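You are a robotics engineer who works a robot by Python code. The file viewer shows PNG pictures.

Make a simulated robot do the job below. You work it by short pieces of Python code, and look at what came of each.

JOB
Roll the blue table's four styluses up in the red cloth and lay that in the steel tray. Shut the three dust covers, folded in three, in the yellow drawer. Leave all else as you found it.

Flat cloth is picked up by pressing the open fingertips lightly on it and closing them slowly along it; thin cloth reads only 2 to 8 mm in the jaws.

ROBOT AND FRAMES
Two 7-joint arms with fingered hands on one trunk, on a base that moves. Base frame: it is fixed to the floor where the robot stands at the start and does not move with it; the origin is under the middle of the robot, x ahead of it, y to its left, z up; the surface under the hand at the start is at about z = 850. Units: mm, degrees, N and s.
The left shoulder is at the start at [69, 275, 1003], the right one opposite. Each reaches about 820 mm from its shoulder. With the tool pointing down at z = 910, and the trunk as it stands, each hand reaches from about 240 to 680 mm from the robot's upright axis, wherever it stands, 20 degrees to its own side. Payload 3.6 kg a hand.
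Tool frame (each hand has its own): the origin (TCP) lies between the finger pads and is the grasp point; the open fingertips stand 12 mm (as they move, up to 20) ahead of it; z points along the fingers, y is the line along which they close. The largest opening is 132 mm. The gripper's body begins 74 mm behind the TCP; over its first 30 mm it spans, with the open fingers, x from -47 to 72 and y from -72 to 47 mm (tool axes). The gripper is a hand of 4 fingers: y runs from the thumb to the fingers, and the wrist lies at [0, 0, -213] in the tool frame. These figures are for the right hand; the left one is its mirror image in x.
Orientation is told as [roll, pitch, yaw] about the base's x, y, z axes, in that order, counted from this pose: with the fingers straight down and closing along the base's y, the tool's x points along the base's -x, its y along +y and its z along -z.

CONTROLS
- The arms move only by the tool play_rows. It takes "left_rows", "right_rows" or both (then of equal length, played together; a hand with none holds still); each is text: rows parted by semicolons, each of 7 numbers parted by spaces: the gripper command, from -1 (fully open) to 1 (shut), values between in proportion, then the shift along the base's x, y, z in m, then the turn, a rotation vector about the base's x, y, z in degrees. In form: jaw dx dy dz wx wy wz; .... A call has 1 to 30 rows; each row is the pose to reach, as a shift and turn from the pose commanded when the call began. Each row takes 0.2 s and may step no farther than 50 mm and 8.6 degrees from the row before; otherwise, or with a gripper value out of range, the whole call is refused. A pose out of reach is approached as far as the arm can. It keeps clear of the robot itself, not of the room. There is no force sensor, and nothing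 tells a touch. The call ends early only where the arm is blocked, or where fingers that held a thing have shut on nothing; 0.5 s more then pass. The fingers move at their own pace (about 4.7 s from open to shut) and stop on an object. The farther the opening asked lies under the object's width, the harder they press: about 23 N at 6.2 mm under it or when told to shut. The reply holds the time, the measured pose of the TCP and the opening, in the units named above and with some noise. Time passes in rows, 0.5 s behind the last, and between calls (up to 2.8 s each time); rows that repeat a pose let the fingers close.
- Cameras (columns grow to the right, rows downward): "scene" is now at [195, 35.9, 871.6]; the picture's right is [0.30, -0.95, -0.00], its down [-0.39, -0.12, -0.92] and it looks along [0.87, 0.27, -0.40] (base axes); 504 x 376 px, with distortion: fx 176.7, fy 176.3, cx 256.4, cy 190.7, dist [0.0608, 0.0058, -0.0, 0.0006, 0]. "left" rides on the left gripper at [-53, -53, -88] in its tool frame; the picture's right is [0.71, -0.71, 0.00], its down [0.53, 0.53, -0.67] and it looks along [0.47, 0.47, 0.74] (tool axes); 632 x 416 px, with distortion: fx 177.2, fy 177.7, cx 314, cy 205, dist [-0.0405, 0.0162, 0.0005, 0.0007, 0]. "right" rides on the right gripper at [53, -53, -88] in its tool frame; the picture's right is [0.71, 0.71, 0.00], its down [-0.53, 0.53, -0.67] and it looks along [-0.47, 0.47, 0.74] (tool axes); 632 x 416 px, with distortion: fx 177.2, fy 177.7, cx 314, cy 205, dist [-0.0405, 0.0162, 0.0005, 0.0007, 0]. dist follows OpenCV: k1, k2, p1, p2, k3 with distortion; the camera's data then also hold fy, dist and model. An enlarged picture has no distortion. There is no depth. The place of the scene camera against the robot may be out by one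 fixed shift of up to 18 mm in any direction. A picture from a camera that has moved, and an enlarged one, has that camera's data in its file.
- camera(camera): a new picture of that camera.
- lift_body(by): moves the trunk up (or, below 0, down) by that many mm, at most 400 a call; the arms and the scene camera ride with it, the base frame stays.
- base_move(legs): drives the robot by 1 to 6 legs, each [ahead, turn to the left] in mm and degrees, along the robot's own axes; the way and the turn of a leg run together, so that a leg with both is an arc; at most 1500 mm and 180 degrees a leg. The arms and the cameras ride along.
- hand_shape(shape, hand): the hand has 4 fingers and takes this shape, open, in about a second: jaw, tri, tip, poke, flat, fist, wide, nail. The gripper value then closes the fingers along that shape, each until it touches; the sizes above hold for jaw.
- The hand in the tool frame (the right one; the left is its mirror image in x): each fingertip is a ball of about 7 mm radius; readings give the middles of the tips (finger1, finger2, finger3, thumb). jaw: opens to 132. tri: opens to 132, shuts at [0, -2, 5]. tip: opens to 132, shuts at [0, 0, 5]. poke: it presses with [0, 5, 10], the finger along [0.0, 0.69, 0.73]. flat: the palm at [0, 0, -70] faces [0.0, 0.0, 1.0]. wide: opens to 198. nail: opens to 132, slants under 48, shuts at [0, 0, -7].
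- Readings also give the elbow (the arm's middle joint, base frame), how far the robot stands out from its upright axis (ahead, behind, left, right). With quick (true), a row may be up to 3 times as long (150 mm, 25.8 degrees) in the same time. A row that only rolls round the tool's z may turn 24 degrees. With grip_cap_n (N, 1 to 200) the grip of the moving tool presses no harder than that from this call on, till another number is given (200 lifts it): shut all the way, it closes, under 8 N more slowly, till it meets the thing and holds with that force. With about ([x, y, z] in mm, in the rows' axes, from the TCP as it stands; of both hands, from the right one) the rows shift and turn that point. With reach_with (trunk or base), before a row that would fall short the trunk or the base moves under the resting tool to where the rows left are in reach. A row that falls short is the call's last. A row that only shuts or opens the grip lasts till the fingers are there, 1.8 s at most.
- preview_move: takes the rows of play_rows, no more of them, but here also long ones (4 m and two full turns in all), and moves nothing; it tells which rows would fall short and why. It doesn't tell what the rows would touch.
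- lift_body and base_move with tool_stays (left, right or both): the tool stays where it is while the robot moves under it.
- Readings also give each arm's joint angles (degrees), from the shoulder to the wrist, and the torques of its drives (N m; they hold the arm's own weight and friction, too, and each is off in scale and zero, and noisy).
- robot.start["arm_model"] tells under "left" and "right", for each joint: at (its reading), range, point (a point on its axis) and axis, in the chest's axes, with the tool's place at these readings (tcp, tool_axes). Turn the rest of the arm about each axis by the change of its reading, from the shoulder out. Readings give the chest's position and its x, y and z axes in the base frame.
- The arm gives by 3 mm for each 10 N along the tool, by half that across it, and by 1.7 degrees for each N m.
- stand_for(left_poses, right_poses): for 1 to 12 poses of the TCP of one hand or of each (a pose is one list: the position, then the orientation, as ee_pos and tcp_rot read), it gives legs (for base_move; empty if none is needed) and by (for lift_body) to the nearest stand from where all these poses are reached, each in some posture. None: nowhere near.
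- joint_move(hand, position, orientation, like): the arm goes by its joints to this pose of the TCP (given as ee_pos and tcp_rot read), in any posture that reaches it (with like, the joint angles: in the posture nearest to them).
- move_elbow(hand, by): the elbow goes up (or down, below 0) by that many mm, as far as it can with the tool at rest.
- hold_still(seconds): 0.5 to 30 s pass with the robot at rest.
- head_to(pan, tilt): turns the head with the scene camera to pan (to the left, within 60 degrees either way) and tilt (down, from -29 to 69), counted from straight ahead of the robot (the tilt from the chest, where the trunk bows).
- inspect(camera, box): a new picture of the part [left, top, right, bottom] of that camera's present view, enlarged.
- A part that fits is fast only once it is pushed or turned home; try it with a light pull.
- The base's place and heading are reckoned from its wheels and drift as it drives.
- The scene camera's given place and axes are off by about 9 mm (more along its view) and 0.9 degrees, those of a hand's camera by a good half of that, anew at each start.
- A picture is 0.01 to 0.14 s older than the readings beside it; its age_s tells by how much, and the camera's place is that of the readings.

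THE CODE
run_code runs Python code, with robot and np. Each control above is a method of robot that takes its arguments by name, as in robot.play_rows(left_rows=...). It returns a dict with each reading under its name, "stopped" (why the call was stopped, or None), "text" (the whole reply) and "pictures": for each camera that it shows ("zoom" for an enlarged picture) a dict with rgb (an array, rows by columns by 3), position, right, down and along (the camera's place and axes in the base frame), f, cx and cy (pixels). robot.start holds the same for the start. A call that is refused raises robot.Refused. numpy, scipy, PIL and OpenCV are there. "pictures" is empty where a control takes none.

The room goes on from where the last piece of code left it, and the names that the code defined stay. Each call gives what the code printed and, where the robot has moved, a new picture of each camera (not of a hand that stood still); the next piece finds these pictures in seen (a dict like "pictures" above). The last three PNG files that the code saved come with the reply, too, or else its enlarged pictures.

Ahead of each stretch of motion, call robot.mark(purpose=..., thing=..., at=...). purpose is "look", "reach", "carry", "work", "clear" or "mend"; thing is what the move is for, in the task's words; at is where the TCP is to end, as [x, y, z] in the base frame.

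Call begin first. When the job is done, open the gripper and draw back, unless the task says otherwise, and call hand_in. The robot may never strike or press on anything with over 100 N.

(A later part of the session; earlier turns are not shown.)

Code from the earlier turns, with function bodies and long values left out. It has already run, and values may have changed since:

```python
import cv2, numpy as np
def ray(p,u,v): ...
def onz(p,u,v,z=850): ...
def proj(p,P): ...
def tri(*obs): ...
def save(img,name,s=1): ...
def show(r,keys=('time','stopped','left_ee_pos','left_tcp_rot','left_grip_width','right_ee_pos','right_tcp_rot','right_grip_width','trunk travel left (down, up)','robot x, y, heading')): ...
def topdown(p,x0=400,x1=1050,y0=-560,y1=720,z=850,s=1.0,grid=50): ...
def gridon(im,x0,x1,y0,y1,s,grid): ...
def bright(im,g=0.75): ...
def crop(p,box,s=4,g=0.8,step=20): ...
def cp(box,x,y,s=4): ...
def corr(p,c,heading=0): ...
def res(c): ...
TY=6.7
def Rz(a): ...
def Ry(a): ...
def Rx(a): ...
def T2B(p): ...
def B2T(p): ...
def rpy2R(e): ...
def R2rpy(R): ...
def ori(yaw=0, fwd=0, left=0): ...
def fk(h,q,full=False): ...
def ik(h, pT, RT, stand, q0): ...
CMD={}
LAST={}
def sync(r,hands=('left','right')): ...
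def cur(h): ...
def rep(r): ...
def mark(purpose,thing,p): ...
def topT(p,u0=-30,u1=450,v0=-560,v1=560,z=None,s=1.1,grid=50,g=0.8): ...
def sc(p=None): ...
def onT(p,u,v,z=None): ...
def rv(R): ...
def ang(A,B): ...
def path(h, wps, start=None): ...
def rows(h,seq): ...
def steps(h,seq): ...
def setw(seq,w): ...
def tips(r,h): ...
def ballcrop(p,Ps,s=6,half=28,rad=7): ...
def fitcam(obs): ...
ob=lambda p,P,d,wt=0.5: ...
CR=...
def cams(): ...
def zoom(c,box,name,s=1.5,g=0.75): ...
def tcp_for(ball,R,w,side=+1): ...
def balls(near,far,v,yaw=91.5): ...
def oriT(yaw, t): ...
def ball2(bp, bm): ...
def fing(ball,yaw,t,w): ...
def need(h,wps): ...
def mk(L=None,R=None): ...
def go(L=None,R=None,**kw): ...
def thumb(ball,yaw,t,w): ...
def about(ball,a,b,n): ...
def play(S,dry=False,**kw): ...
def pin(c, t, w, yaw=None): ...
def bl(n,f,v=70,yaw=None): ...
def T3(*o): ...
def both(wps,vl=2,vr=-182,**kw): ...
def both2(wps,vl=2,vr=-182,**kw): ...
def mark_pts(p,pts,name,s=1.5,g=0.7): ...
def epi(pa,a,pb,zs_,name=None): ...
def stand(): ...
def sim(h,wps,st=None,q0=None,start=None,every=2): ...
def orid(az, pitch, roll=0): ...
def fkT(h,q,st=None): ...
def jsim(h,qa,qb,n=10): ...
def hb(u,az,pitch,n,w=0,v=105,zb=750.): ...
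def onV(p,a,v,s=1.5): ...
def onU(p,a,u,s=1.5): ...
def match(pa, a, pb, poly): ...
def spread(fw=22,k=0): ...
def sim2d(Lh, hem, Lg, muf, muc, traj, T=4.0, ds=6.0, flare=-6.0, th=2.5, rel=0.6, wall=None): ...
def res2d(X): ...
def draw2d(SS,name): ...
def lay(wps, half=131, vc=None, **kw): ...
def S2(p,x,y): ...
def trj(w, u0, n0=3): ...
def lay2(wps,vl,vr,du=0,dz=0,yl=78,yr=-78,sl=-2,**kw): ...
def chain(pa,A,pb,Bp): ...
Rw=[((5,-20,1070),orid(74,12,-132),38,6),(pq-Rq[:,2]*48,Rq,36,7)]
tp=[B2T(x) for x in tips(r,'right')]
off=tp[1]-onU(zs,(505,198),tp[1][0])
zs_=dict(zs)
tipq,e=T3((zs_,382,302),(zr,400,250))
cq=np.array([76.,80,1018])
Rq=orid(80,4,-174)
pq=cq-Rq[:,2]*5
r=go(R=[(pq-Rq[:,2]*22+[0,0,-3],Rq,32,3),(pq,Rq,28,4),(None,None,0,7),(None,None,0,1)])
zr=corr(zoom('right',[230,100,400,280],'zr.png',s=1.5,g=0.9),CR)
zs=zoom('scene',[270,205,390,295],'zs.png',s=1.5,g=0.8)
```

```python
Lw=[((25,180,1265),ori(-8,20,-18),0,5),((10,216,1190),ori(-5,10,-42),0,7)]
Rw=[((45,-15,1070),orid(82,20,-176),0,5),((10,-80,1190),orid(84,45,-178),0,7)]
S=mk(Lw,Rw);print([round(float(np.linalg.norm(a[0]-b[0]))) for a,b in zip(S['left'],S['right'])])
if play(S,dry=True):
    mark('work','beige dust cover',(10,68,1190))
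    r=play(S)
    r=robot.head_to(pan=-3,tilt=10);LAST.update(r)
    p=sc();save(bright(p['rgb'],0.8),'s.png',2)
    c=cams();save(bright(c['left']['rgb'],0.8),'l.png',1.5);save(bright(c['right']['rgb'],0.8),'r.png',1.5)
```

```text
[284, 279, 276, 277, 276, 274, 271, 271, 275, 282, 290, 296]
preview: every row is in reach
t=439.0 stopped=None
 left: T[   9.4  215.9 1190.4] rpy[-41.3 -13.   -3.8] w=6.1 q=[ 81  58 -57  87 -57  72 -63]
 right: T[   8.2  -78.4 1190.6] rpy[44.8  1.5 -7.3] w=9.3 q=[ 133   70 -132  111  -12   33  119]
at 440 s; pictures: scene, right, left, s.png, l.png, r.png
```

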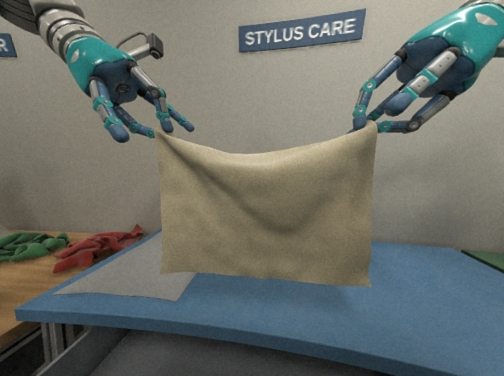

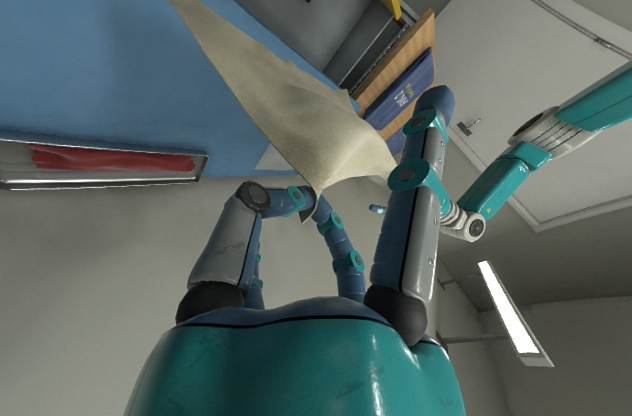

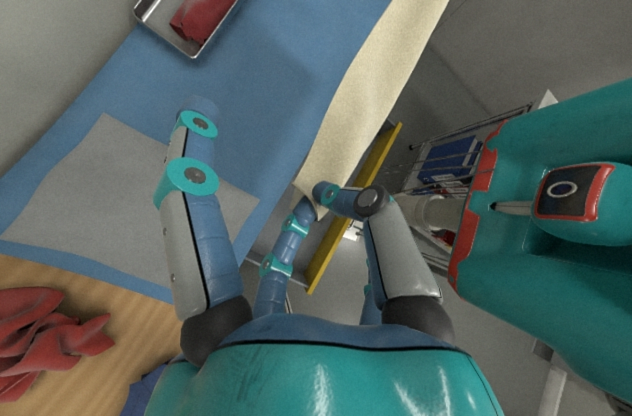

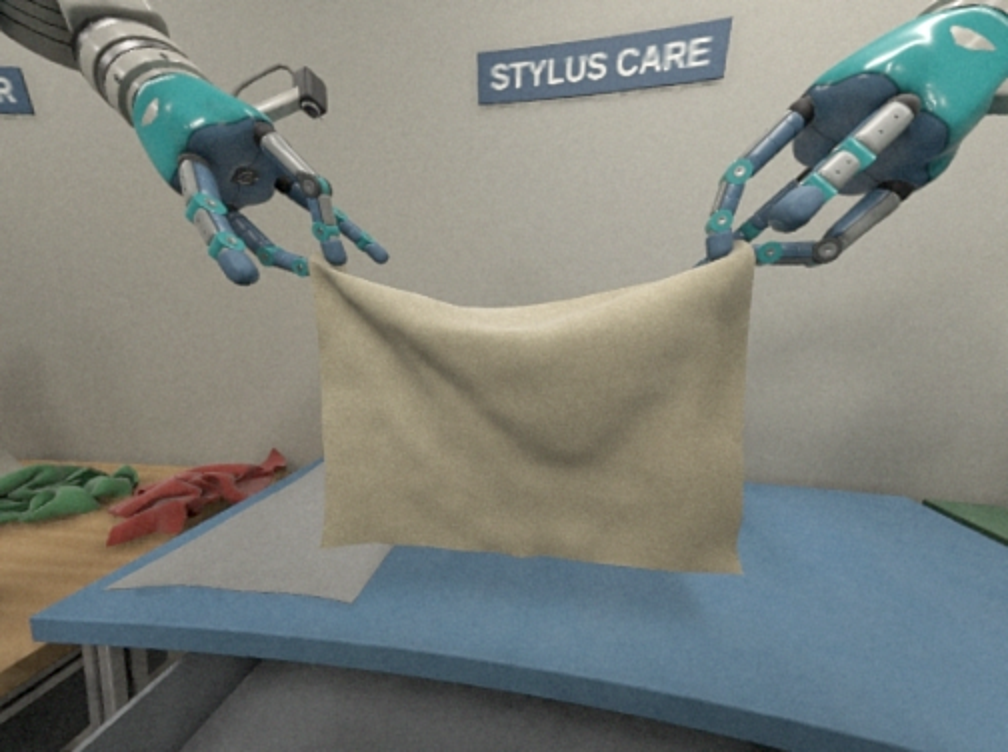

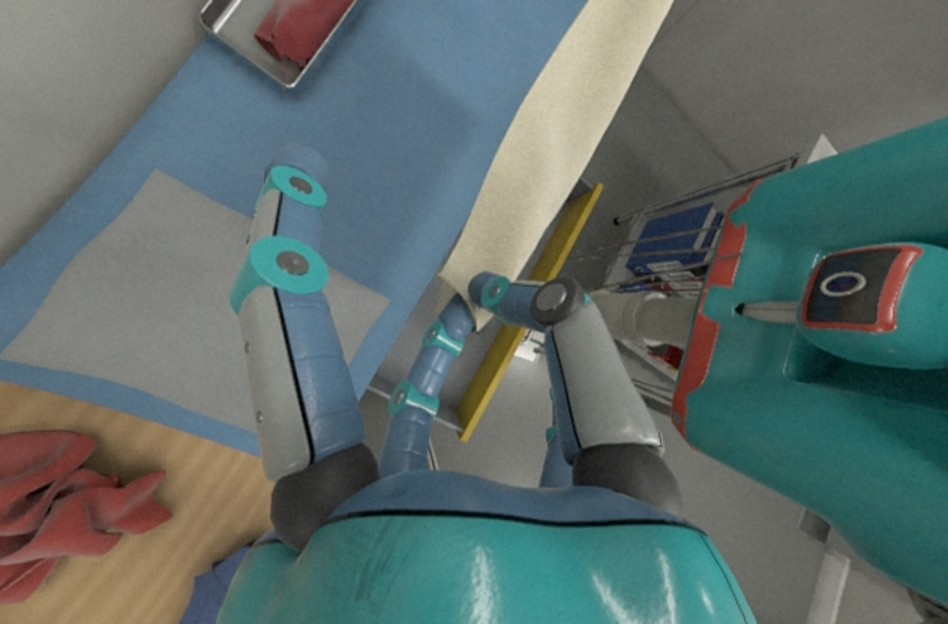

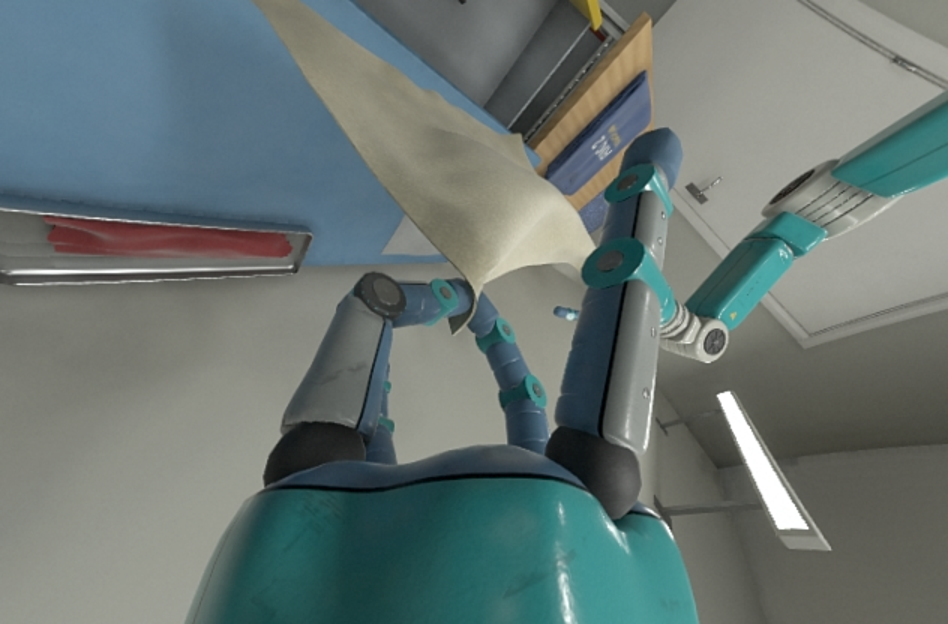

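```python
zs=zoom('scene',[140,105,400,300],'zs.png',s=1.5,g=0.8)
print('BL',T3(S2(p,321,548),(c['right'],520,134)))
for u in(-15,0,15): print(u,'BL',onU(p,(321,548),u,2),'BR',onU(p,(744,574),u,2),'TL',onU(p,(310,258),u,2),'TR',onU(p,(753,243),u,2),'top mid',onU(p,(490,307),u,2),'bot mid',onU(p,(530,553),u,2))
print('right edge',[match(p,(x*.75,y*.75),c['right'],[(470,285),(430,240),(380,180),(320,90),(255,0)]) for x,y in((750,300),(746,400),(742,500))])
print([B2T(x) for x in tips(r,'left')],[B2T(x) for x in tips(r,'right')])
```

```text
BL (array([-23.8, 212.7, 962.9]), 3.7)
-15 BL [-15.  218.2 952.6] BR [ -15.  -106.   967.2] TL [ -15.   207.8 1184.9] TR [ -15.   -88.3 1189.3] top mid [ -15.    75.2 1151.8] bot mid [-15.   43.6 963.9]
0 BL [  0.  229.8 941.3] BR [   0.  -113.8  956.8] TL [   0.   218.7 1187.5] TR [   0.   -95.  1192.1] top mid [   0.    78.3 1152.4] bot mid [  0.   44.8 953.3]
15 BL [ 15.  241.3 930. ] BR [  15.  -121.6  946.4] TL [  15.   229.6 1190. ] TR [  15.  -101.7 1194.9] top mid [  15.    81.3 1153. ] bot mid [ 15.   45.9 942.7]
right edge [(array([  -4.9,  -95.8, 1156.1]), 0.0), (array([  -3.8, -101.7, 1089.1]), 0.0), (array([  -2.3, -106.9, 1015.4]), 0.0)]
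[array([  82.4,  208.4, 1203.5]), array([  10.9,  217.1, 1187.8]), array([ -63.7,  217.5, 1171. ]), array([   8.3,  207.7, 1192.2])] [array([ -73.5,  -67. , 1192.6]), array([   9. ,  -74.5, 1191.8]), array([  84.5,  -84.8, 1185.6]), array([   8.1,  -80.8, 1189.1])]
at 440 s; pictures: zs.png
```

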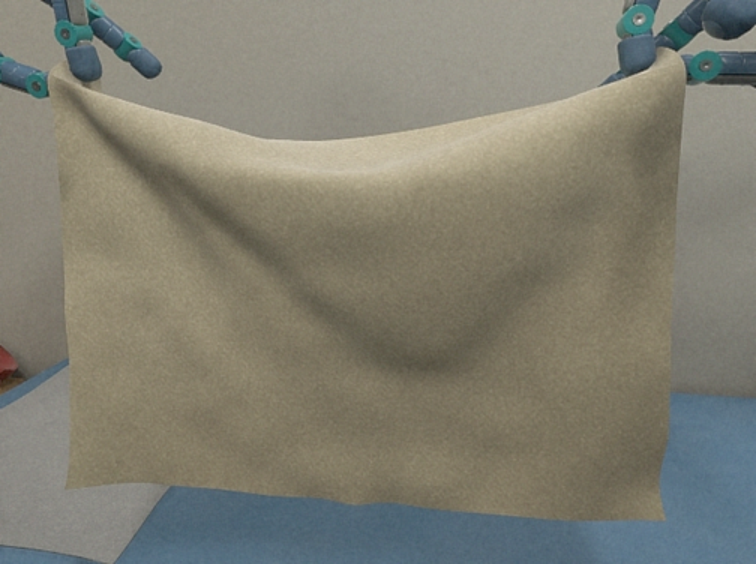

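```python
def lay3(wps,vl,vr,du=0,dz=0,**kw):
    # (u, TCP z, forward lean, inward lean, rows); closing lines across the cloth's width
    L=[((u,vl,z),ori(-3,f,-s),None,n) for u,z,f,s,n in wps]
    R=[((u+du,vr,z+dz),ori(-3,f,s),None,n) for u,z,f,s,n in wps]
    return go(L=L,R=R,**kw)
A=[(-75,1140,4,42,6),(-135,1040,0,40,6),(-145,981,0,40,5),(-121,963,0,40,4),(-93,937,0,38,4),(-60,900,0,36,5)]
B=[(-95,868,-6,34,5),(-148,830,-20,30,6),(-122,797,-16,27,5),(-84,762,0,24,5)]
print(lay3(A+B,238,-68,dry=True))
if lay3(A,238,-68,dry=True):
    mark('work','beige dust cover',(-60,85,900))
    r=lay3(A,238,-68)
    r=robot.head_to(pan=0,tilt=55);LAST.update(r)
    p=sc();save(bright(p['rgb'],0.6),'s.png',2)
    save(topT(p,-230,60,-220,400,z=732,s=1.6,g=0.55),'t.png',1)
    c=cams();save(bright(c['right']['rgb'],0.6),'r.png',1.5)
```

```text
preview: every row is in reach
True
preview: every row is in reach
t=447.3 stopped=None
 left: T[-61.3 237.4 900.6] rpy[-36.2  -1.5  -2.2] w=5.8 q=[ 56  55 -70  93 -72  55 -68]
 right: T[-61.4 -67.3 900.7] rpy[36.   1.9 -2.4] w=9.3 q=[  98   50 -132  115  -30   -1  115]
at 449 s; pictures: scene, right, left, s.png, t.png, r.png
```

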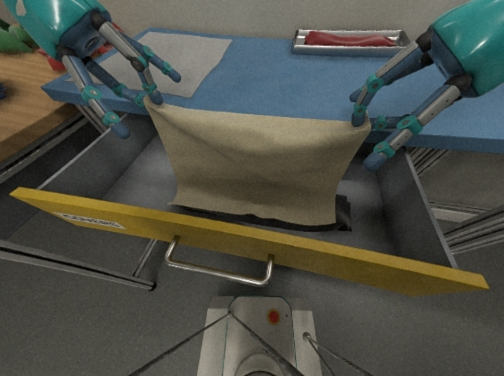

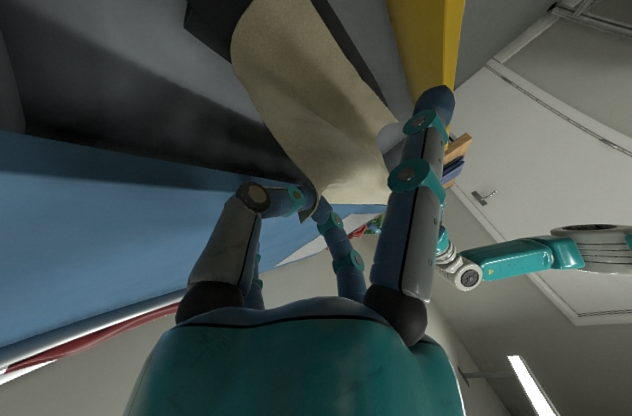

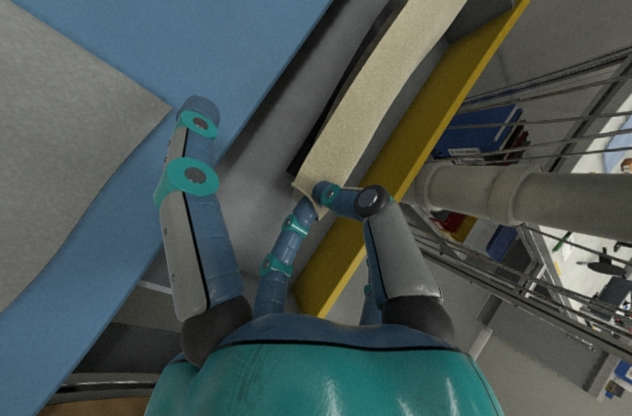

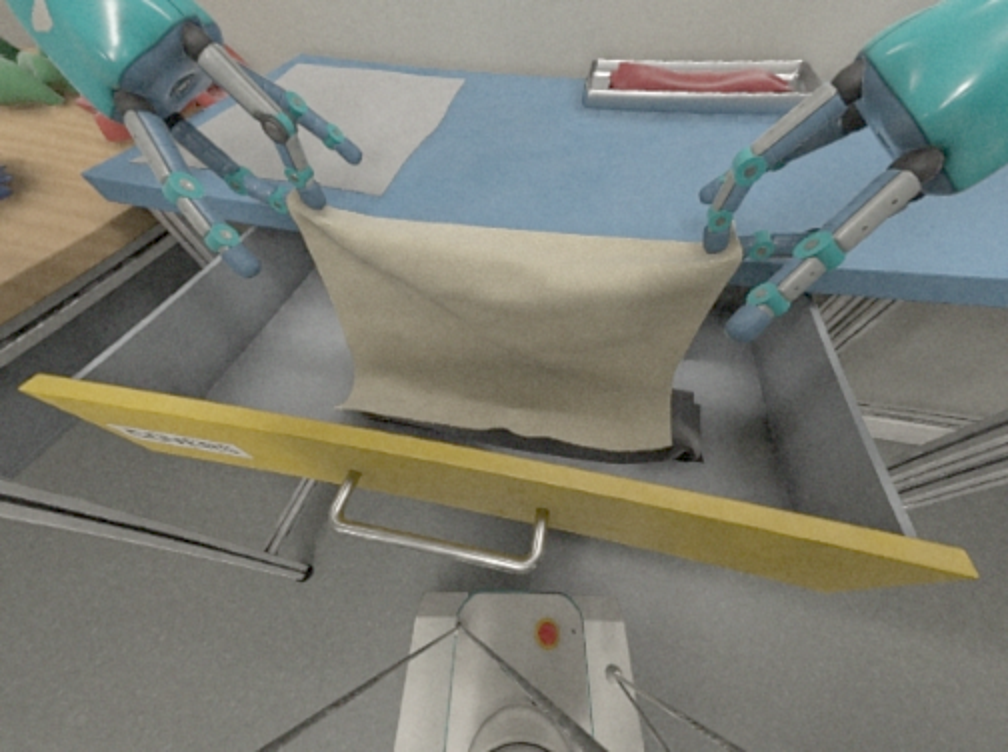

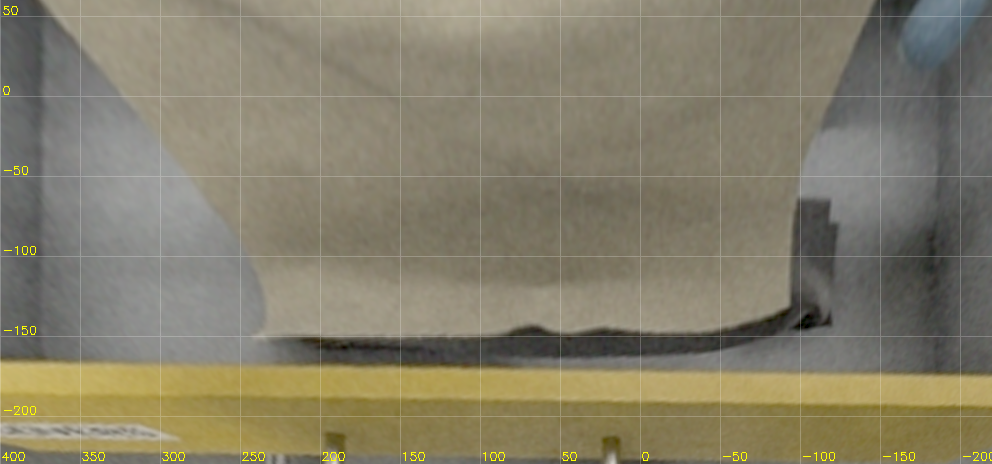

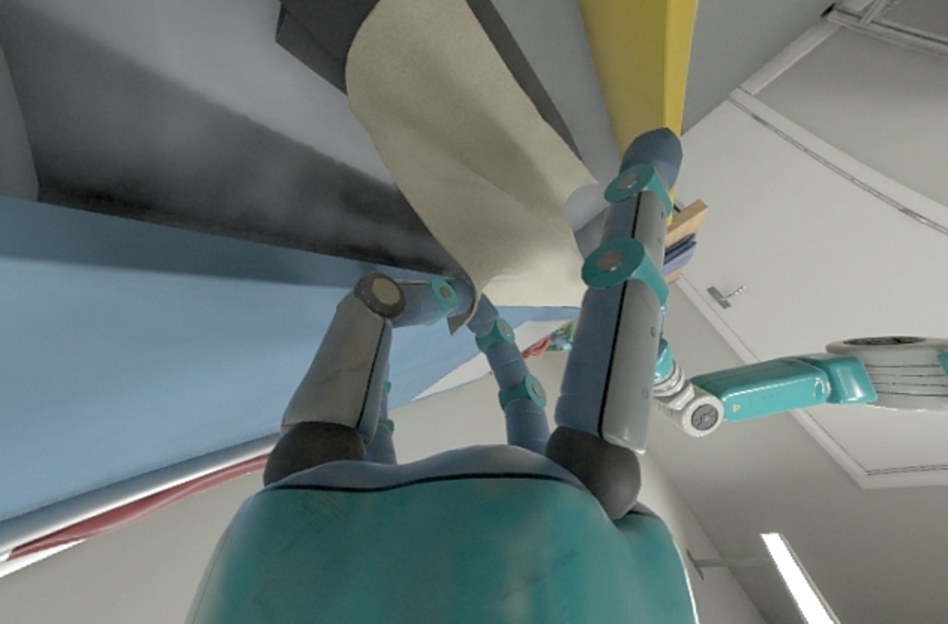

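```python
pr=[(380,0),(355,35),(346,70),(350,105),(385,170),(430,240),(465,280)]
for x,y in((671,440),(671,420),(672,400),(677,378),(685,355),(710,300)): print(match(p,(x*.75,y*.75),c['right'],pr))
print('BL',T3(S2(p,335,409),(c['right'],597,183)))
pl=[(597,183),(578,190),(566,200),(566,215),(580,255)]
for x,y in((348,400),(354,380),(352,355),(340,320)): print('L',match(p,(x*.75,y*.75),c['right'],pl))
pe=[(467,0),(500,50),(540,115),(575,155),(597,183)]
for x,y in((420,420),(500,430),(580,443)): print('edge',match(p,(x*.75,y*.75),c['right'],pe))
SS=[]
for Lg in (12,16,20,24):
    s=sim2l(238,13,Lg,0.8,0.7,[(0,86,163,-40),(1,86,163,-40)],T=1.5,ds=5.,rel=0.0001);X=s[-1];print(Lg,np.round(X[[0,6,9,12,15,18,21,24,30]]).tolist())
```

```text
(array([-120. ,  -86.8,  737.6]), 10.2)
(array([-114. ,  -86.8,  750.9]), 2.2)
(array([-94.1, -89.7, 752.3]), 0.0)
(array([-77. , -90.8, 765.5]), 0.1)
(array([-69.7, -89.1, 791. ]), 0.1)
(array([-69. , -82.9, 854.6]), 0.1)
BL (array([-158.2,  229.6,  751.1]), 4.4)
L (array([-154.6,  213.5,  761.1]), 1.5)
L (array([-122. ,  230. ,  742.2]), 0.1)
L (array([-100.1,  237.2,  755.2]), 0.1)
L (array([-87.7, 240. , 793.3]), 0.3)
edge (array([-150.8,  150.3,  732.8]), 0.2)
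edge (array([-145.7,   69.6,  729.7]), 0.1)
edge (array([-146.5,   -9. ,  732.9]), 0.0)
12 [[8.0, 1.0], [39.0, 1.0], [54.0, 1.0], [69.0, 1.0], [83.0, 4.0], [90.0, 17.0], [90.0, 32.0], [89.0, 47.0], [87.0, 77.0]]
16 [[6.0, 1.0], [37.0, 1.0], [52.0, 1.0], [67.0, 1.0], [81.0, 5.0], [89.0, 18.0], [91.0, 32.0], [90.0, 47.0], [88.0, 78.0]]
20 [[5.0, 1.0], [35.0, 1.0], [50.0, 1.0], [66.0, 1.0], [80.0, 6.0], [89.0, 18.0], [91.0, 33.0], [91.0, 48.0], [88.0, 78.0]]
24 [[6.0, 1.0], [36.0, 1.0], [52.0, 1.0], [67.0, 2.0], [81.0, 7.0], [90.0, 18.0], [93.0, 33.0], [92.0, 48.0], [88.0, 78.0]]
at 449 s; pictures: none, as the robot has not moved
```

```python
def trj2(w,u0,zf,clamp,n0=3):
    t=np.r_[0,n0,n0+np.cumsum([x[2] for x in w[1:]])].astype(float);w=[w[0]]+list(w)
    return [(ti/t[-1],x[0]-u0,x[1]-3.5-zf,clamp) for ti,x in zip(t,w)]
np.set_printoptions(precision=2)
SS=[]
for W1 in ([(-60,900,0),(-95,868,5),(-148,830,6),(-122,797,5),(-84,762,5)],[(-60,900,0),(-100,862,5),(-155,818,6),(-125,792,5),(-84,762,5)]):
  for Lg in(15,20,24):
    s=sim2l(242,13,Lg,0.8,0.8,trj2(W1,-148,730,-45),T=4.6,ds=5.,rel=0.6,th=3.);SS.append(s);print(Lg,res2d(s[-1]))
np.set_printoptions(precision=1)
draw2d(SS,'sim.png')
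```

```text
15 (array([10., 84.,  2., 84., 18.]), array([0.29, 0.65]))
20 (array([ 9., 85., -0., 71., 23.]), array([0.31, 0.69]))
24 (array([ 9., 94.,  5., 55., 26.]), array([0.35, 0.76]))
15 (array([10., 87.,  3., 81., 18.]), array([0.31, 0.67]))
20 (array([ 9., 86.,  1., 71., 23.]), array([0.31, 0.71]))
24 (array([ 9., 91.,  5., 63., 28.]), array([0.35, 0.75]))
at 449 s; pictures: sim.png
```

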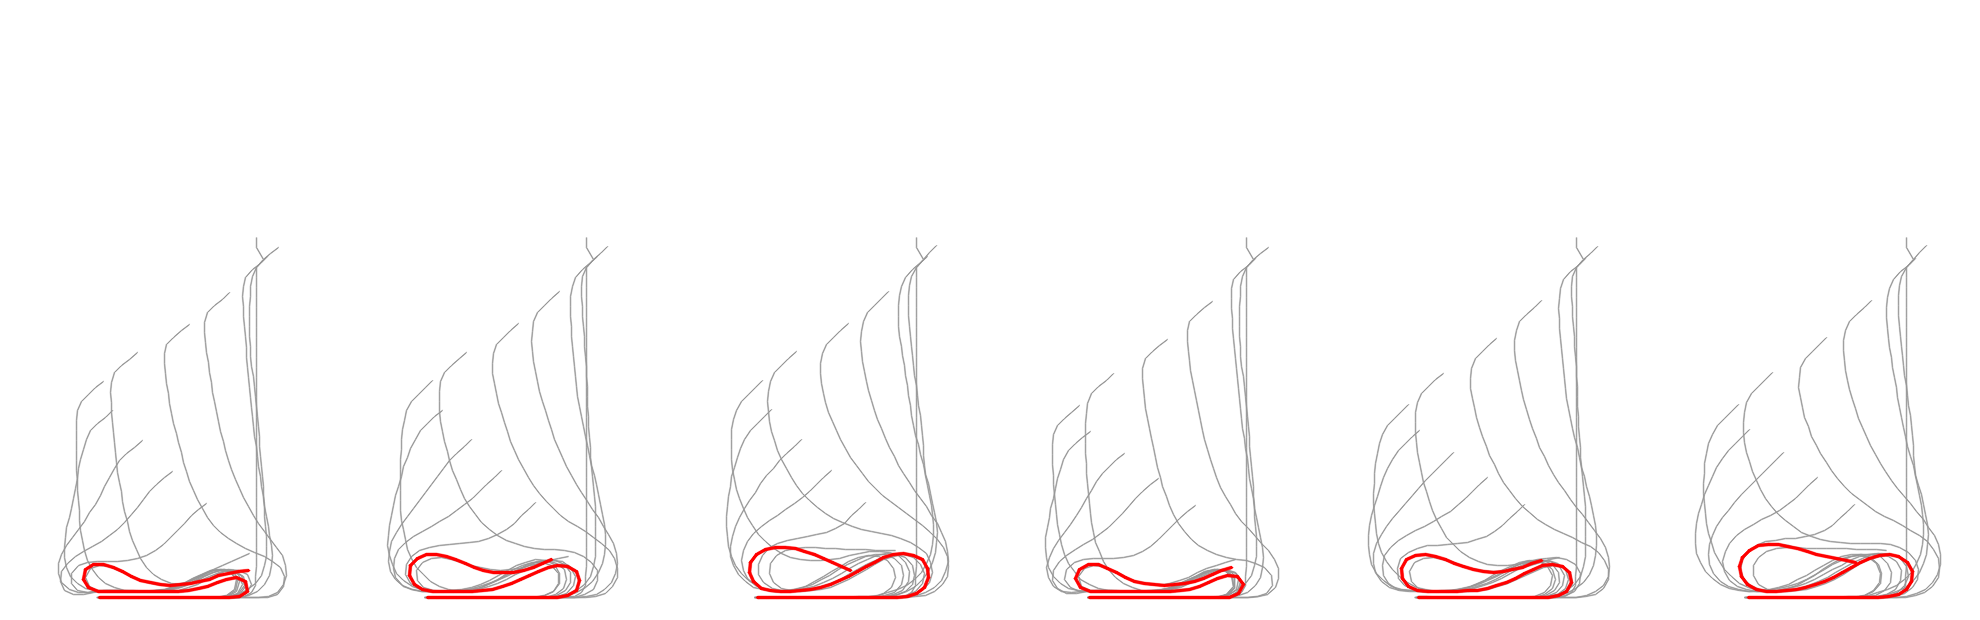

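```python
B=[(-96,868,-6,34,5),(-150,828,-20,30,6),(-122,797,-16,27,5),(-85,764,0,24,5)]
mark('work','beige dust cover',(-85,85,764))
r=lay3(B,237,-68,du=2,dz=3)
p=sc()
zs=zoom('scene',[150,150,370,250],'zs.png',s=1.5,g=0.6)
c=cams();save(bright(c['left']['rgb'],0.6),'l.png',1.5);save(bright(c['right']['rgb'],0.6),'r.png',1.5)
```

```text
!! time: 454.2
left_ee_pos: [377.7, 284.6, 785.6]
left_tcp_rot: [-23.9, 6.7, 4.0]
left_grip_width: 5.8
left_shape: tip
left_fingertips: [[-74.5, 0.5, 4.5], [-0.8, 2.9, 1.3], [106.3, 0.0, -21.1], [0.1, -7.4, 4.0]]
left_joint angles: [55.7, 43.4, -82.0, 82.0, -82.3, 55.7, -61.5]
left_joint torques: [3.65, 4.98, -2.95, -3.54, -5.21, -3.3, -2.0]
left_elbow: [174.8, 505.0, 1115.0]
right_ee_pos: [417.3, -11.4, 767.7]
right_tcp_rot: [24.0, 1.2, 4.0]
right_grip_width: 9.3
right_shape: tip
right_fingertips:
t=454.2 stopped=None
 left: T[-89.9 231.7 785.6] rpy[-23.9   6.7  -2.7] w=5.8 q=[ 56  43 -82  82 -82  56 -62]
 right: T[-85.1 -66.9 767.7] rpy[24.   1.2 -2.7] w=9.3 q=[  91   26 -144  101  -28  -10  123]
at 454 s; pictures: scene, right, left, zs.png, l.png, r.png
```

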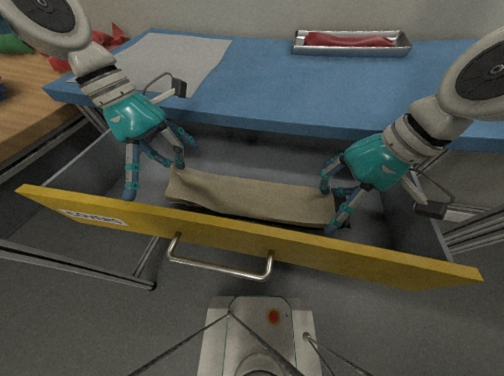

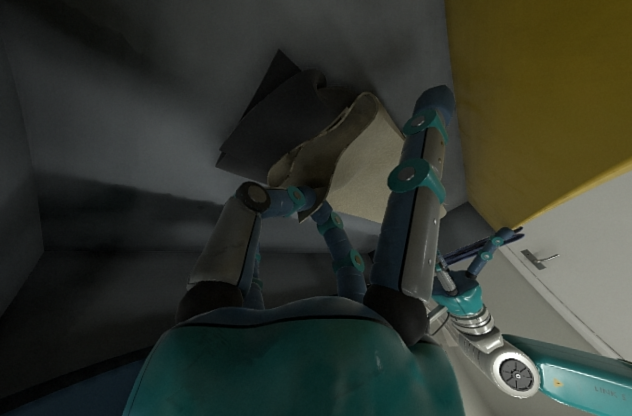

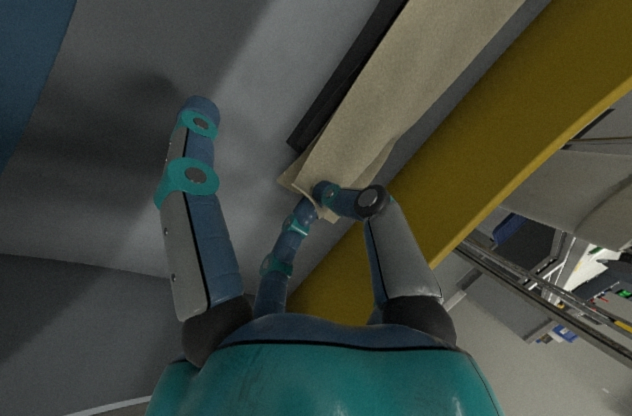

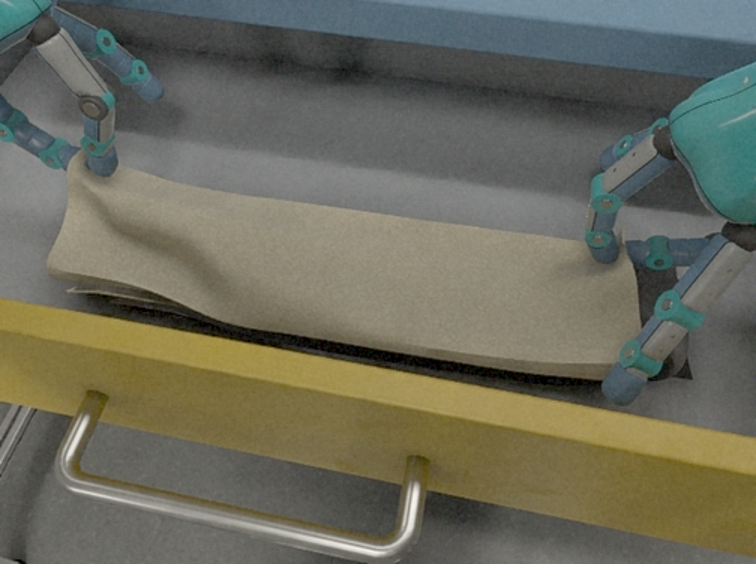

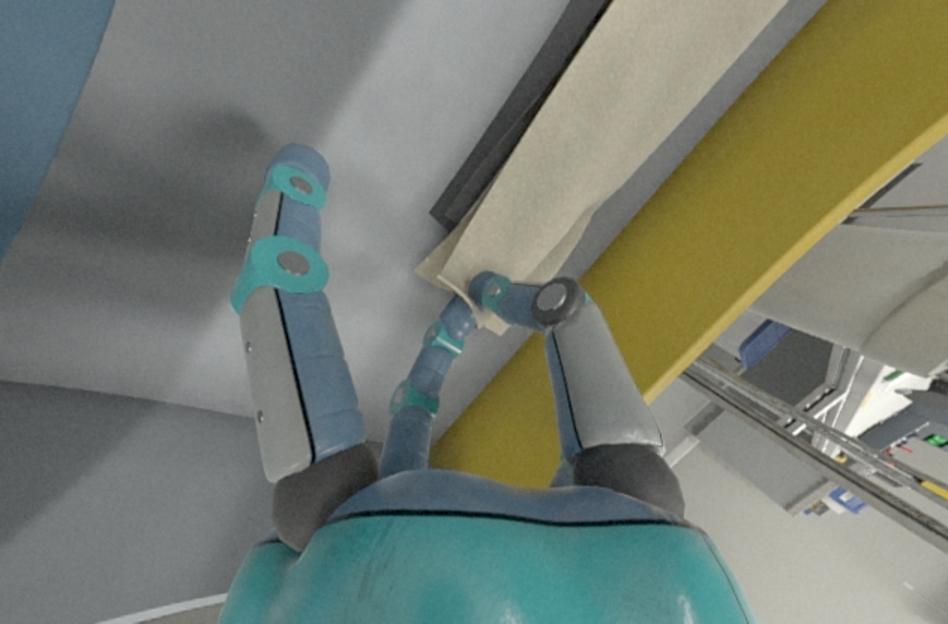

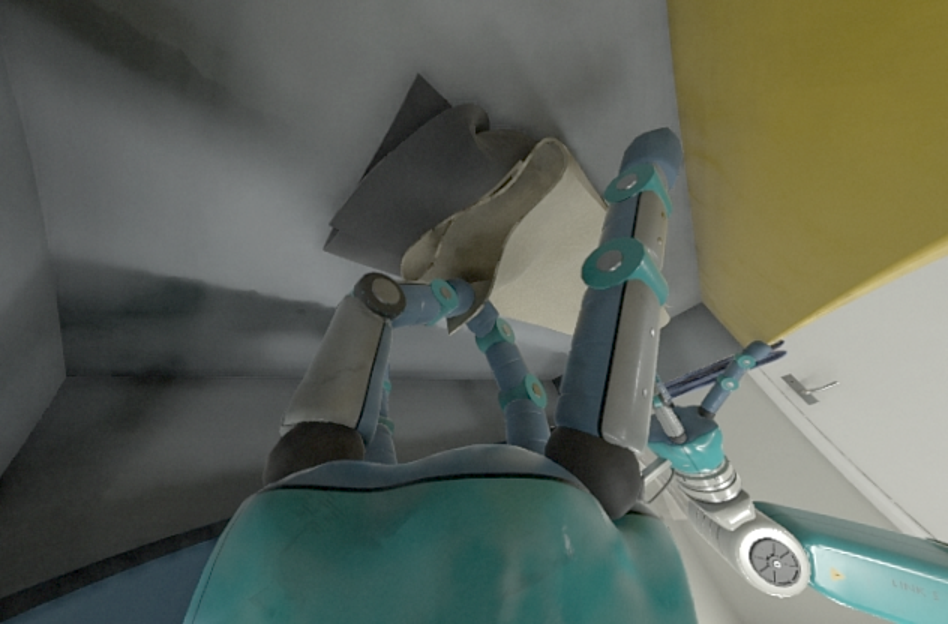

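```python
print(r['text'])
print([B2T(x) for x in tips(r,'left')],[B2T(x) for x in tips(r,'right')])
CMD['left']=[T2B((-85,237,764)),Rz(TY)@ori(-3,0,-24),0.]
CMD['right']=[T2B((-83,-68,767)),Rz(TY)@ori(-3,0,24),0.]
print('front inner top',onT(p,150,209,821),onT(p,350,249,821))
zz=zoom('scene',[100,130,200,220],'zs.png',s=1.5,g=0.6)
```

```text
time: 454.2
left_ee_pos: [377.7, 284.6, 785.6]
left_tcp_rot: [-23.9, 6.7, 4.0]
left_grip_width: 5.8
left_shape: tip
left_fingertips: [[-74.5, 0.5, 4.5], [-0.8, 2.9, 1.3], [106.3, 0.0, -21.1], [0.1, -7.4, 4.0]]
left_joint angles: [55.7, 43.4, -82.0, 82.0, -82.3, 55.7, -61.5]
left_joint torques: [3.65, 4.98, -2.95, -3.54, -5.21, -3.3, -2.0]
left_elbow: [174.8, 505.0, 1115.0]
right_ee_pos: [417.3, -11.4, 767.7]
right_tcp_rot: [24.0, 1.2, 4.0]
right_grip_width: 9.3
right_shape: tip
right_fingertips: [[82.6, 0.5, 0.9], [-0.2, 5.2, 2.1], [-76.5, 0.3, 4.6], [-0.1, -2.8, -0.5]]
right_joint angles: [90.9, 25.6, -143.7, 100.8, -27.8, -10.1, 123.1]
right_joint torques: [13.63, 3.84, 2.34, 0.02, -0.12, 0.02, 0.0]
right_elbow: [455.0, -189.0, 1237.2]
left joints allow a turn about the tool's z of: [110.0, -230.0]
right joints allow a turn about the tool's z of: [240.0, -310.0]
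trunk travel left (down, up): [-505.0, 171.0]
robot x, y, heading: [31.9, 5.9, 16.6]
stands out: [510.0, 260.0, 510.0, 370.0]
chest position: [28.9, 7.0, 1228.3]
chest axes: [[0.9592, 0.2827, -0.0079], [-0.2827, 0.9592, 0.0011], [0.0079, 0.0012, 1.0]]
head pan, tilt: [0.0, 55.0]
[array([-16.5, 226.8, 772.6]), array([-89.3, 233.8, 783.2]), array([-192.7,  245.1,  817.2]), array([-90.5, 223.3, 785. ])] [array([-167.6,  -62.2,  768.8]), array([-84.6, -61.3, 767.9]), array([ -8.7, -68.4, 762. ]), array([-85.1, -69.7, 767. ])]
front inner top [-208.7  198.2  821. ] [-215.3  -75.2  821. ]
at 454 s; pictures: zs.png
```

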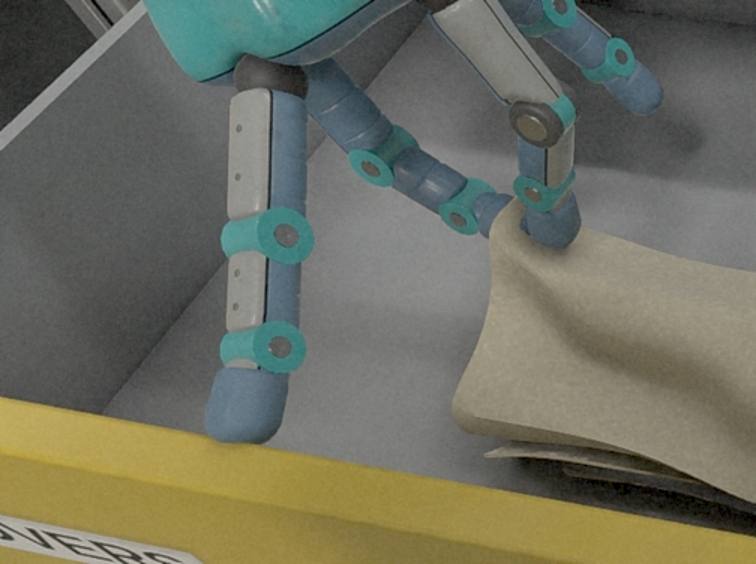

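```python
mark('mend','beige dust cover, left corner',(-84,237,766))
r=go(L=[((-86,235,799),ori(-3,-3,-24),0,4),(None,None,0,2)])
print(r['left_fingertips'],r['left_joint torques'])
if r['left_fingertips'][2][0]<92:
    r=go(L=[((-84,237,765),ori(-3,0,-24),0,4)])
    print(r['left_fingertips'],r['left_joint torques'])
p=sc()
zs=zoom('scene',[150,150,370,250],'zs.png',s=1.5,g=0.6)
c=cams();save(bright(c['left']['rgb'],0.6),'l.png',1.5)
zr=corr(zoom('right',[230,50,430,240],'zr.png',s=1.5,g=0.6),CR)
```

```text
t=455.9 stopped=None
 left: T[-86.8 235.1 800.1] rpy[-24.3   1.5  -2.9] w=4.5 q=[ 56  47 -82  89 -87  52 -59]
 right: T[-83.5 -66.2 767.8] rpy[23.9  1.3 -2.7] w=9.3 q=[  91   26 -144  101  -28  -10  123]
[[-76.9, -0.2, 3.9], [-0.8, 2.9, 1.3], [85.2, 0.0, -0.5], [-0.4, -7.6, 5.1]] [14.42, 5.33, 5.26, 1.3, 0.16, -0.04, 0.02]
t=457.1 stopped=None
 left: T[-85.1 236.9 765.5] rpy[-24.1  -1.2  -2.9] w=4.5 q=[ 52  45 -82  85 -90  47 -61]
 right: T[-83.7 -66.2 767.6] rpy[23.9  1.3 -2.7] w=9.3 q=[  91   26 -144  101  -28  -10  123]
[[-74.8, 0.3, 4.7], [-0.8, 2.9, 1.3], [76.5, -0.4, 4.8], [-0.4, -7.6, 5.1]] [13.88, 5.7, 4.63, 1.81, 0.03, -0.19, 0.07]
at 457 s; pictures: scene, left, zs.png, l.png, zr.png
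```

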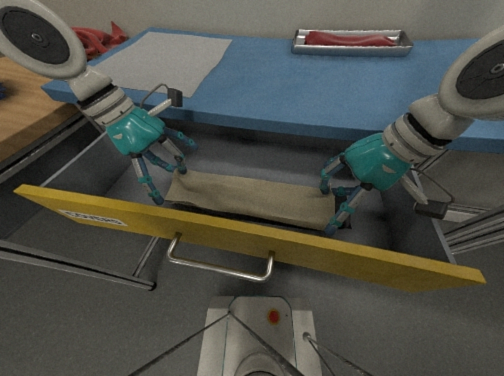

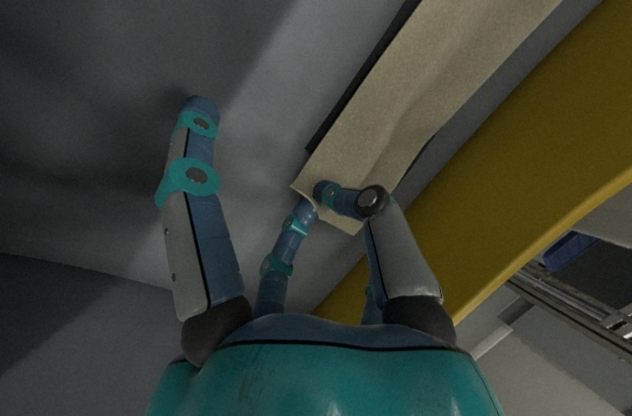

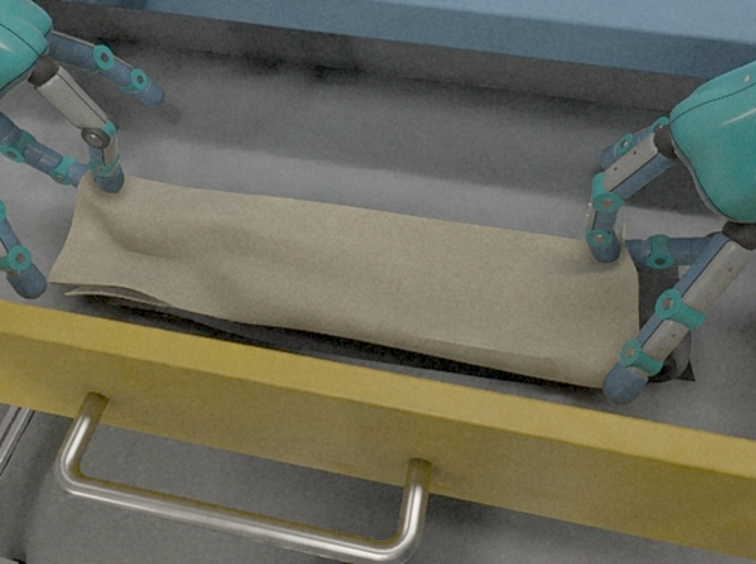

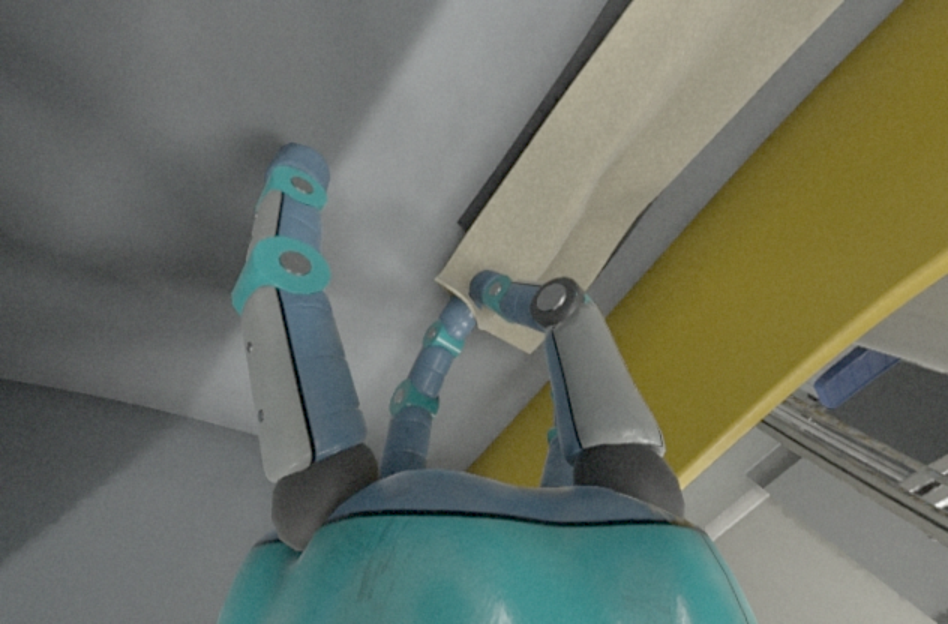

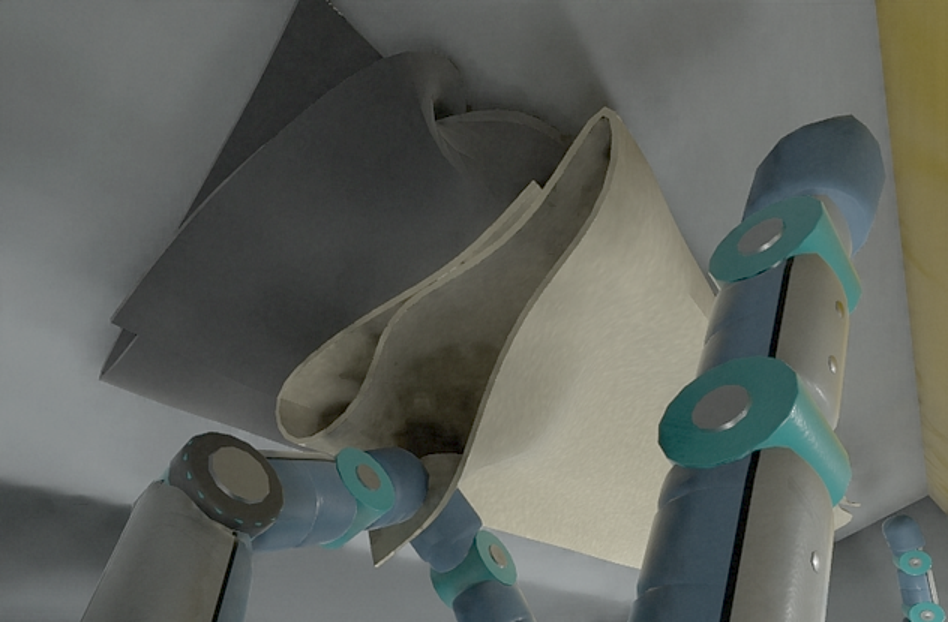

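```python
for nm,a in(('1st crease',(278,420)),('free edge',(535,182)),('2nd crease',(607,108)),('tip',(378,565))):
    print(nm,onV(zr,a,-84),onV(zr,a,-90))
print('2nd crease R',T3((zs,607,386),(zr,607,108)))
print('2nd crease L',T3((zs,50,282),(c['left'],530,352)),'free edge L',onT(zs,65/1.5,293/1.5,738))
print('mid',[onT(zs,x/1.5,y/1.5,738) for x,y in((230,320),(400,346),(520,371))],'top edge',[onT(zs,x/1.5,y/1.5,750) for x,y in((200,187),(350,207),(500,230))])
```

```text
1st crease [-71.2 -84.  741. ] [-78.  -90.  749.3]
free edge [-139.4  -84.   751.3] [-139.6  -90.   758.7]
2nd crease [-152.1  -84.   752.1] [-151.1  -90.   759.4]
tip [-86.4 -84.  787.1] [-91.7 -90.  791.1]
2nd crease R (array([-153.7,  -72.7,  738.4]), 0.1)
2nd crease L (array([-149.2,  243.8,  741.6]), 1.4) free edge L [-152.6  232.7  738. ]
mid [array([-152.1,  133.3,  738. ]), array([-150.4,   37.1,  738. ]), array([-153.2,  -27.8,  738. ])] top edge [array([-70.7, 177. , 750. ]), array([-69.3,  81.3, 750. ]), array([-70.3,  -9.9, 750. ])]
at 457 s; pictures: none, as the robot has not moved
```

```python
mark('clear','beige dust cover',(-100,85,900))
L=[(None,None,18,4),((-86,252,768),ori(-6,0,-24),22,3),((-98,258,782),ori(-45,0,-14),26,5),((-102,262,835),ori(-50,2,-8),40,3),((-90,275,905),ori(-40,4,-4),60,4)]
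R=[(None,None,18,4),((-85,-79,771),ori(-6,0,20),22,3),((-95,-84,786),ori(-42,0,10),26,5),((-98,-82,838),ori(-50,2,6),30,3),((-92,-60,905),ori(-62,10,4),34,4)]
S=mk(L,R)
def extents(h,seq):
    sg=1 if h=='right' else -1
    for p_,R_,w_ in seq[::2]:
        pts=[p_+R_@np.array(x) for x in([96,0,-9],[-96,0,-9],[53*sg,-53,-88])]
        print(np.round(p_),[np.round(x).tolist() for x in pts])
extents('left',S['left']);extents('right',S['right'])
print(play(S,dry=True))
```

```text
[-84. 237. 765.] [[-180.0, 245.0, 771.0], [12.0, 236.0, 775.0], [-34.0, 222.0, 868.0]]
[-84. 237. 765.] [[-180.0, 245.0, 771.0], [12.0, 236.0, 775.0], [-34.0, 222.0, 868.0]]
[-84. 241. 765.] [[-180.0, 249.0, 771.0], [12.0, 239.0, 776.0], [-35.0, 225.0, 869.0]]
[-86. 252. 768.] [[-181.0, 265.0, 772.0], [9.0, 246.0, 780.0], [-39.0, 235.0, 872.0]]
[-89. 254. 770.] [[-182.0, 279.0, 771.0], [5.0, 236.0, 787.0], [-49.0, 228.0, 876.0]]
[-92. 256. 773.] [[-178.0, 301.0, 769.0], [-7.0, 216.0, 795.0], [-68.0, 216.0, 879.0]]
[-96. 257. 778.] [[-169.0, 320.0, 771.0], [-23.0, 199.0, 803.0], [-90.0, 208.0, 883.0]]
[-100.  259.  794.] [[-165.0, 330.0, 787.0], [-34.0, 192.0, 817.0], [-103.0, 204.0, 895.0]]
[-102.  262.  835.] [[-164.0, 336.0, 832.0], [-41.0, 190.0, 856.0], [-112.0, 200.0, 932.0]]
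[-96. 269. 876.] [[-165.0, 336.0, 875.0], [-28.0, 203.0, 896.0], [-101.0, 203.0, 971.0]]
[-90. 275. 905.] [[-164.0, 337.0, 905.0], [-18.0, 214.0, 923.0], [-90.0, 207.0, 998.0]]
[-83. -68. 767.] [[-179.0, -67.0, 777.0], [13.0, -76.0, 773.0], [-139.0, -150.0, 827.0]]
[-83. -68. 767.] [[-179.0, -67.0, 777.0], [13.0, -76.0, 773.0], [-139.0, -150.0, 827.0]]
[-83. -71. 768.] [[-179.0, -69.0, 778.0], [12.0, -79.0, 774.0], [-139.0, -151.0, 829.0]]
[-85. -79. 771.] [[-180.0, -73.0, 783.0], [10.0, -92.0, 776.0], [-143.0, -153.0, 838.0]]
[-87. -81. 774.] [[-181.0, -62.0, 789.0], [6.0, -106.0, 776.0], [-152.0, -145.0, 845.0]]
[-91. -83. 777.] [[-177.0, -44.0, 795.0], [-4.0, -126.0, 776.0], [-163.0, -128.0, 855.0]]
[-94. -84. 782.] [[-170.0, -28.0, 802.0], [-18.0, -143.0, 780.0], [-169.0, -110.0, 866.0]]
[-96. -84. 798.] [[-165.0, -18.0, 816.0], [-28.0, -152.0, 797.0], [-172.0, -97.0, 884.0]]
[-98. -82. 838.] [[-160.0, -10.0, 852.0], [-36.0, -156.0, 841.0], [-176.0, -85.0, 924.0]]
[-95. -71. 878.] [[-149.0, 8.0, 887.0], [-43.0, -152.0, 885.0], [-178.0, -64.0, 957.0]]
[-92. -60. 905.] [[-139.0, 24.0, 912.0], [-48.0, -145.0, 916.0], [-178.0, -44.0, 981.0]]
preview: every row is in reach
True
at 457 s; pictures: scene
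```

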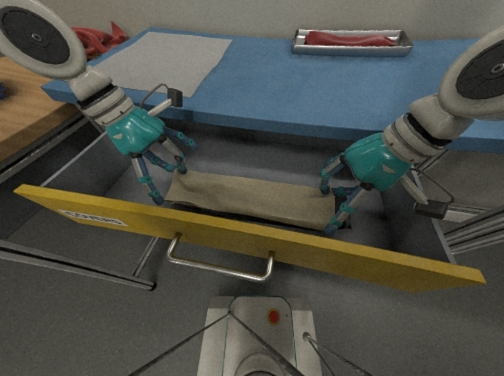

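```python
print(S if isinstance(S,str) else type(S))
print(cur('left'),cur('right'))
r=play(S)
print(r['stopped'] if isinstance(r,dict) else r)
```

```text
<class 'dict'>
(array([-84., 237., 765.]), array([[-1. ,  0.1,  0. ],
       [ 0. ,  0.9, -0.4],
       [-0. , -0.4, -0.9]]), np.float64(0.0)) (array([-83., -68., 767.]), array([[-1. ,  0.1, -0. ],
       [ 0. ,  0.9,  0.4],
       [ 0. ,  0.4, -0.9]]), 0.0)
t=463.1 stopped=None
 left: T[-91.  274.9 905.3] rpy[ -0.6  -5.8 -40.1] w=59.5 q=[  72   57  -86  111 -102   66  -69]
 right: T[-93.5 -58.9 906.3] rpy[ 10.6  -1.1 -61.7] w=32.3 q=[ 118   23 -137  121   65  -26  110]
None
at 463 s; pictures: scene, right, left
```

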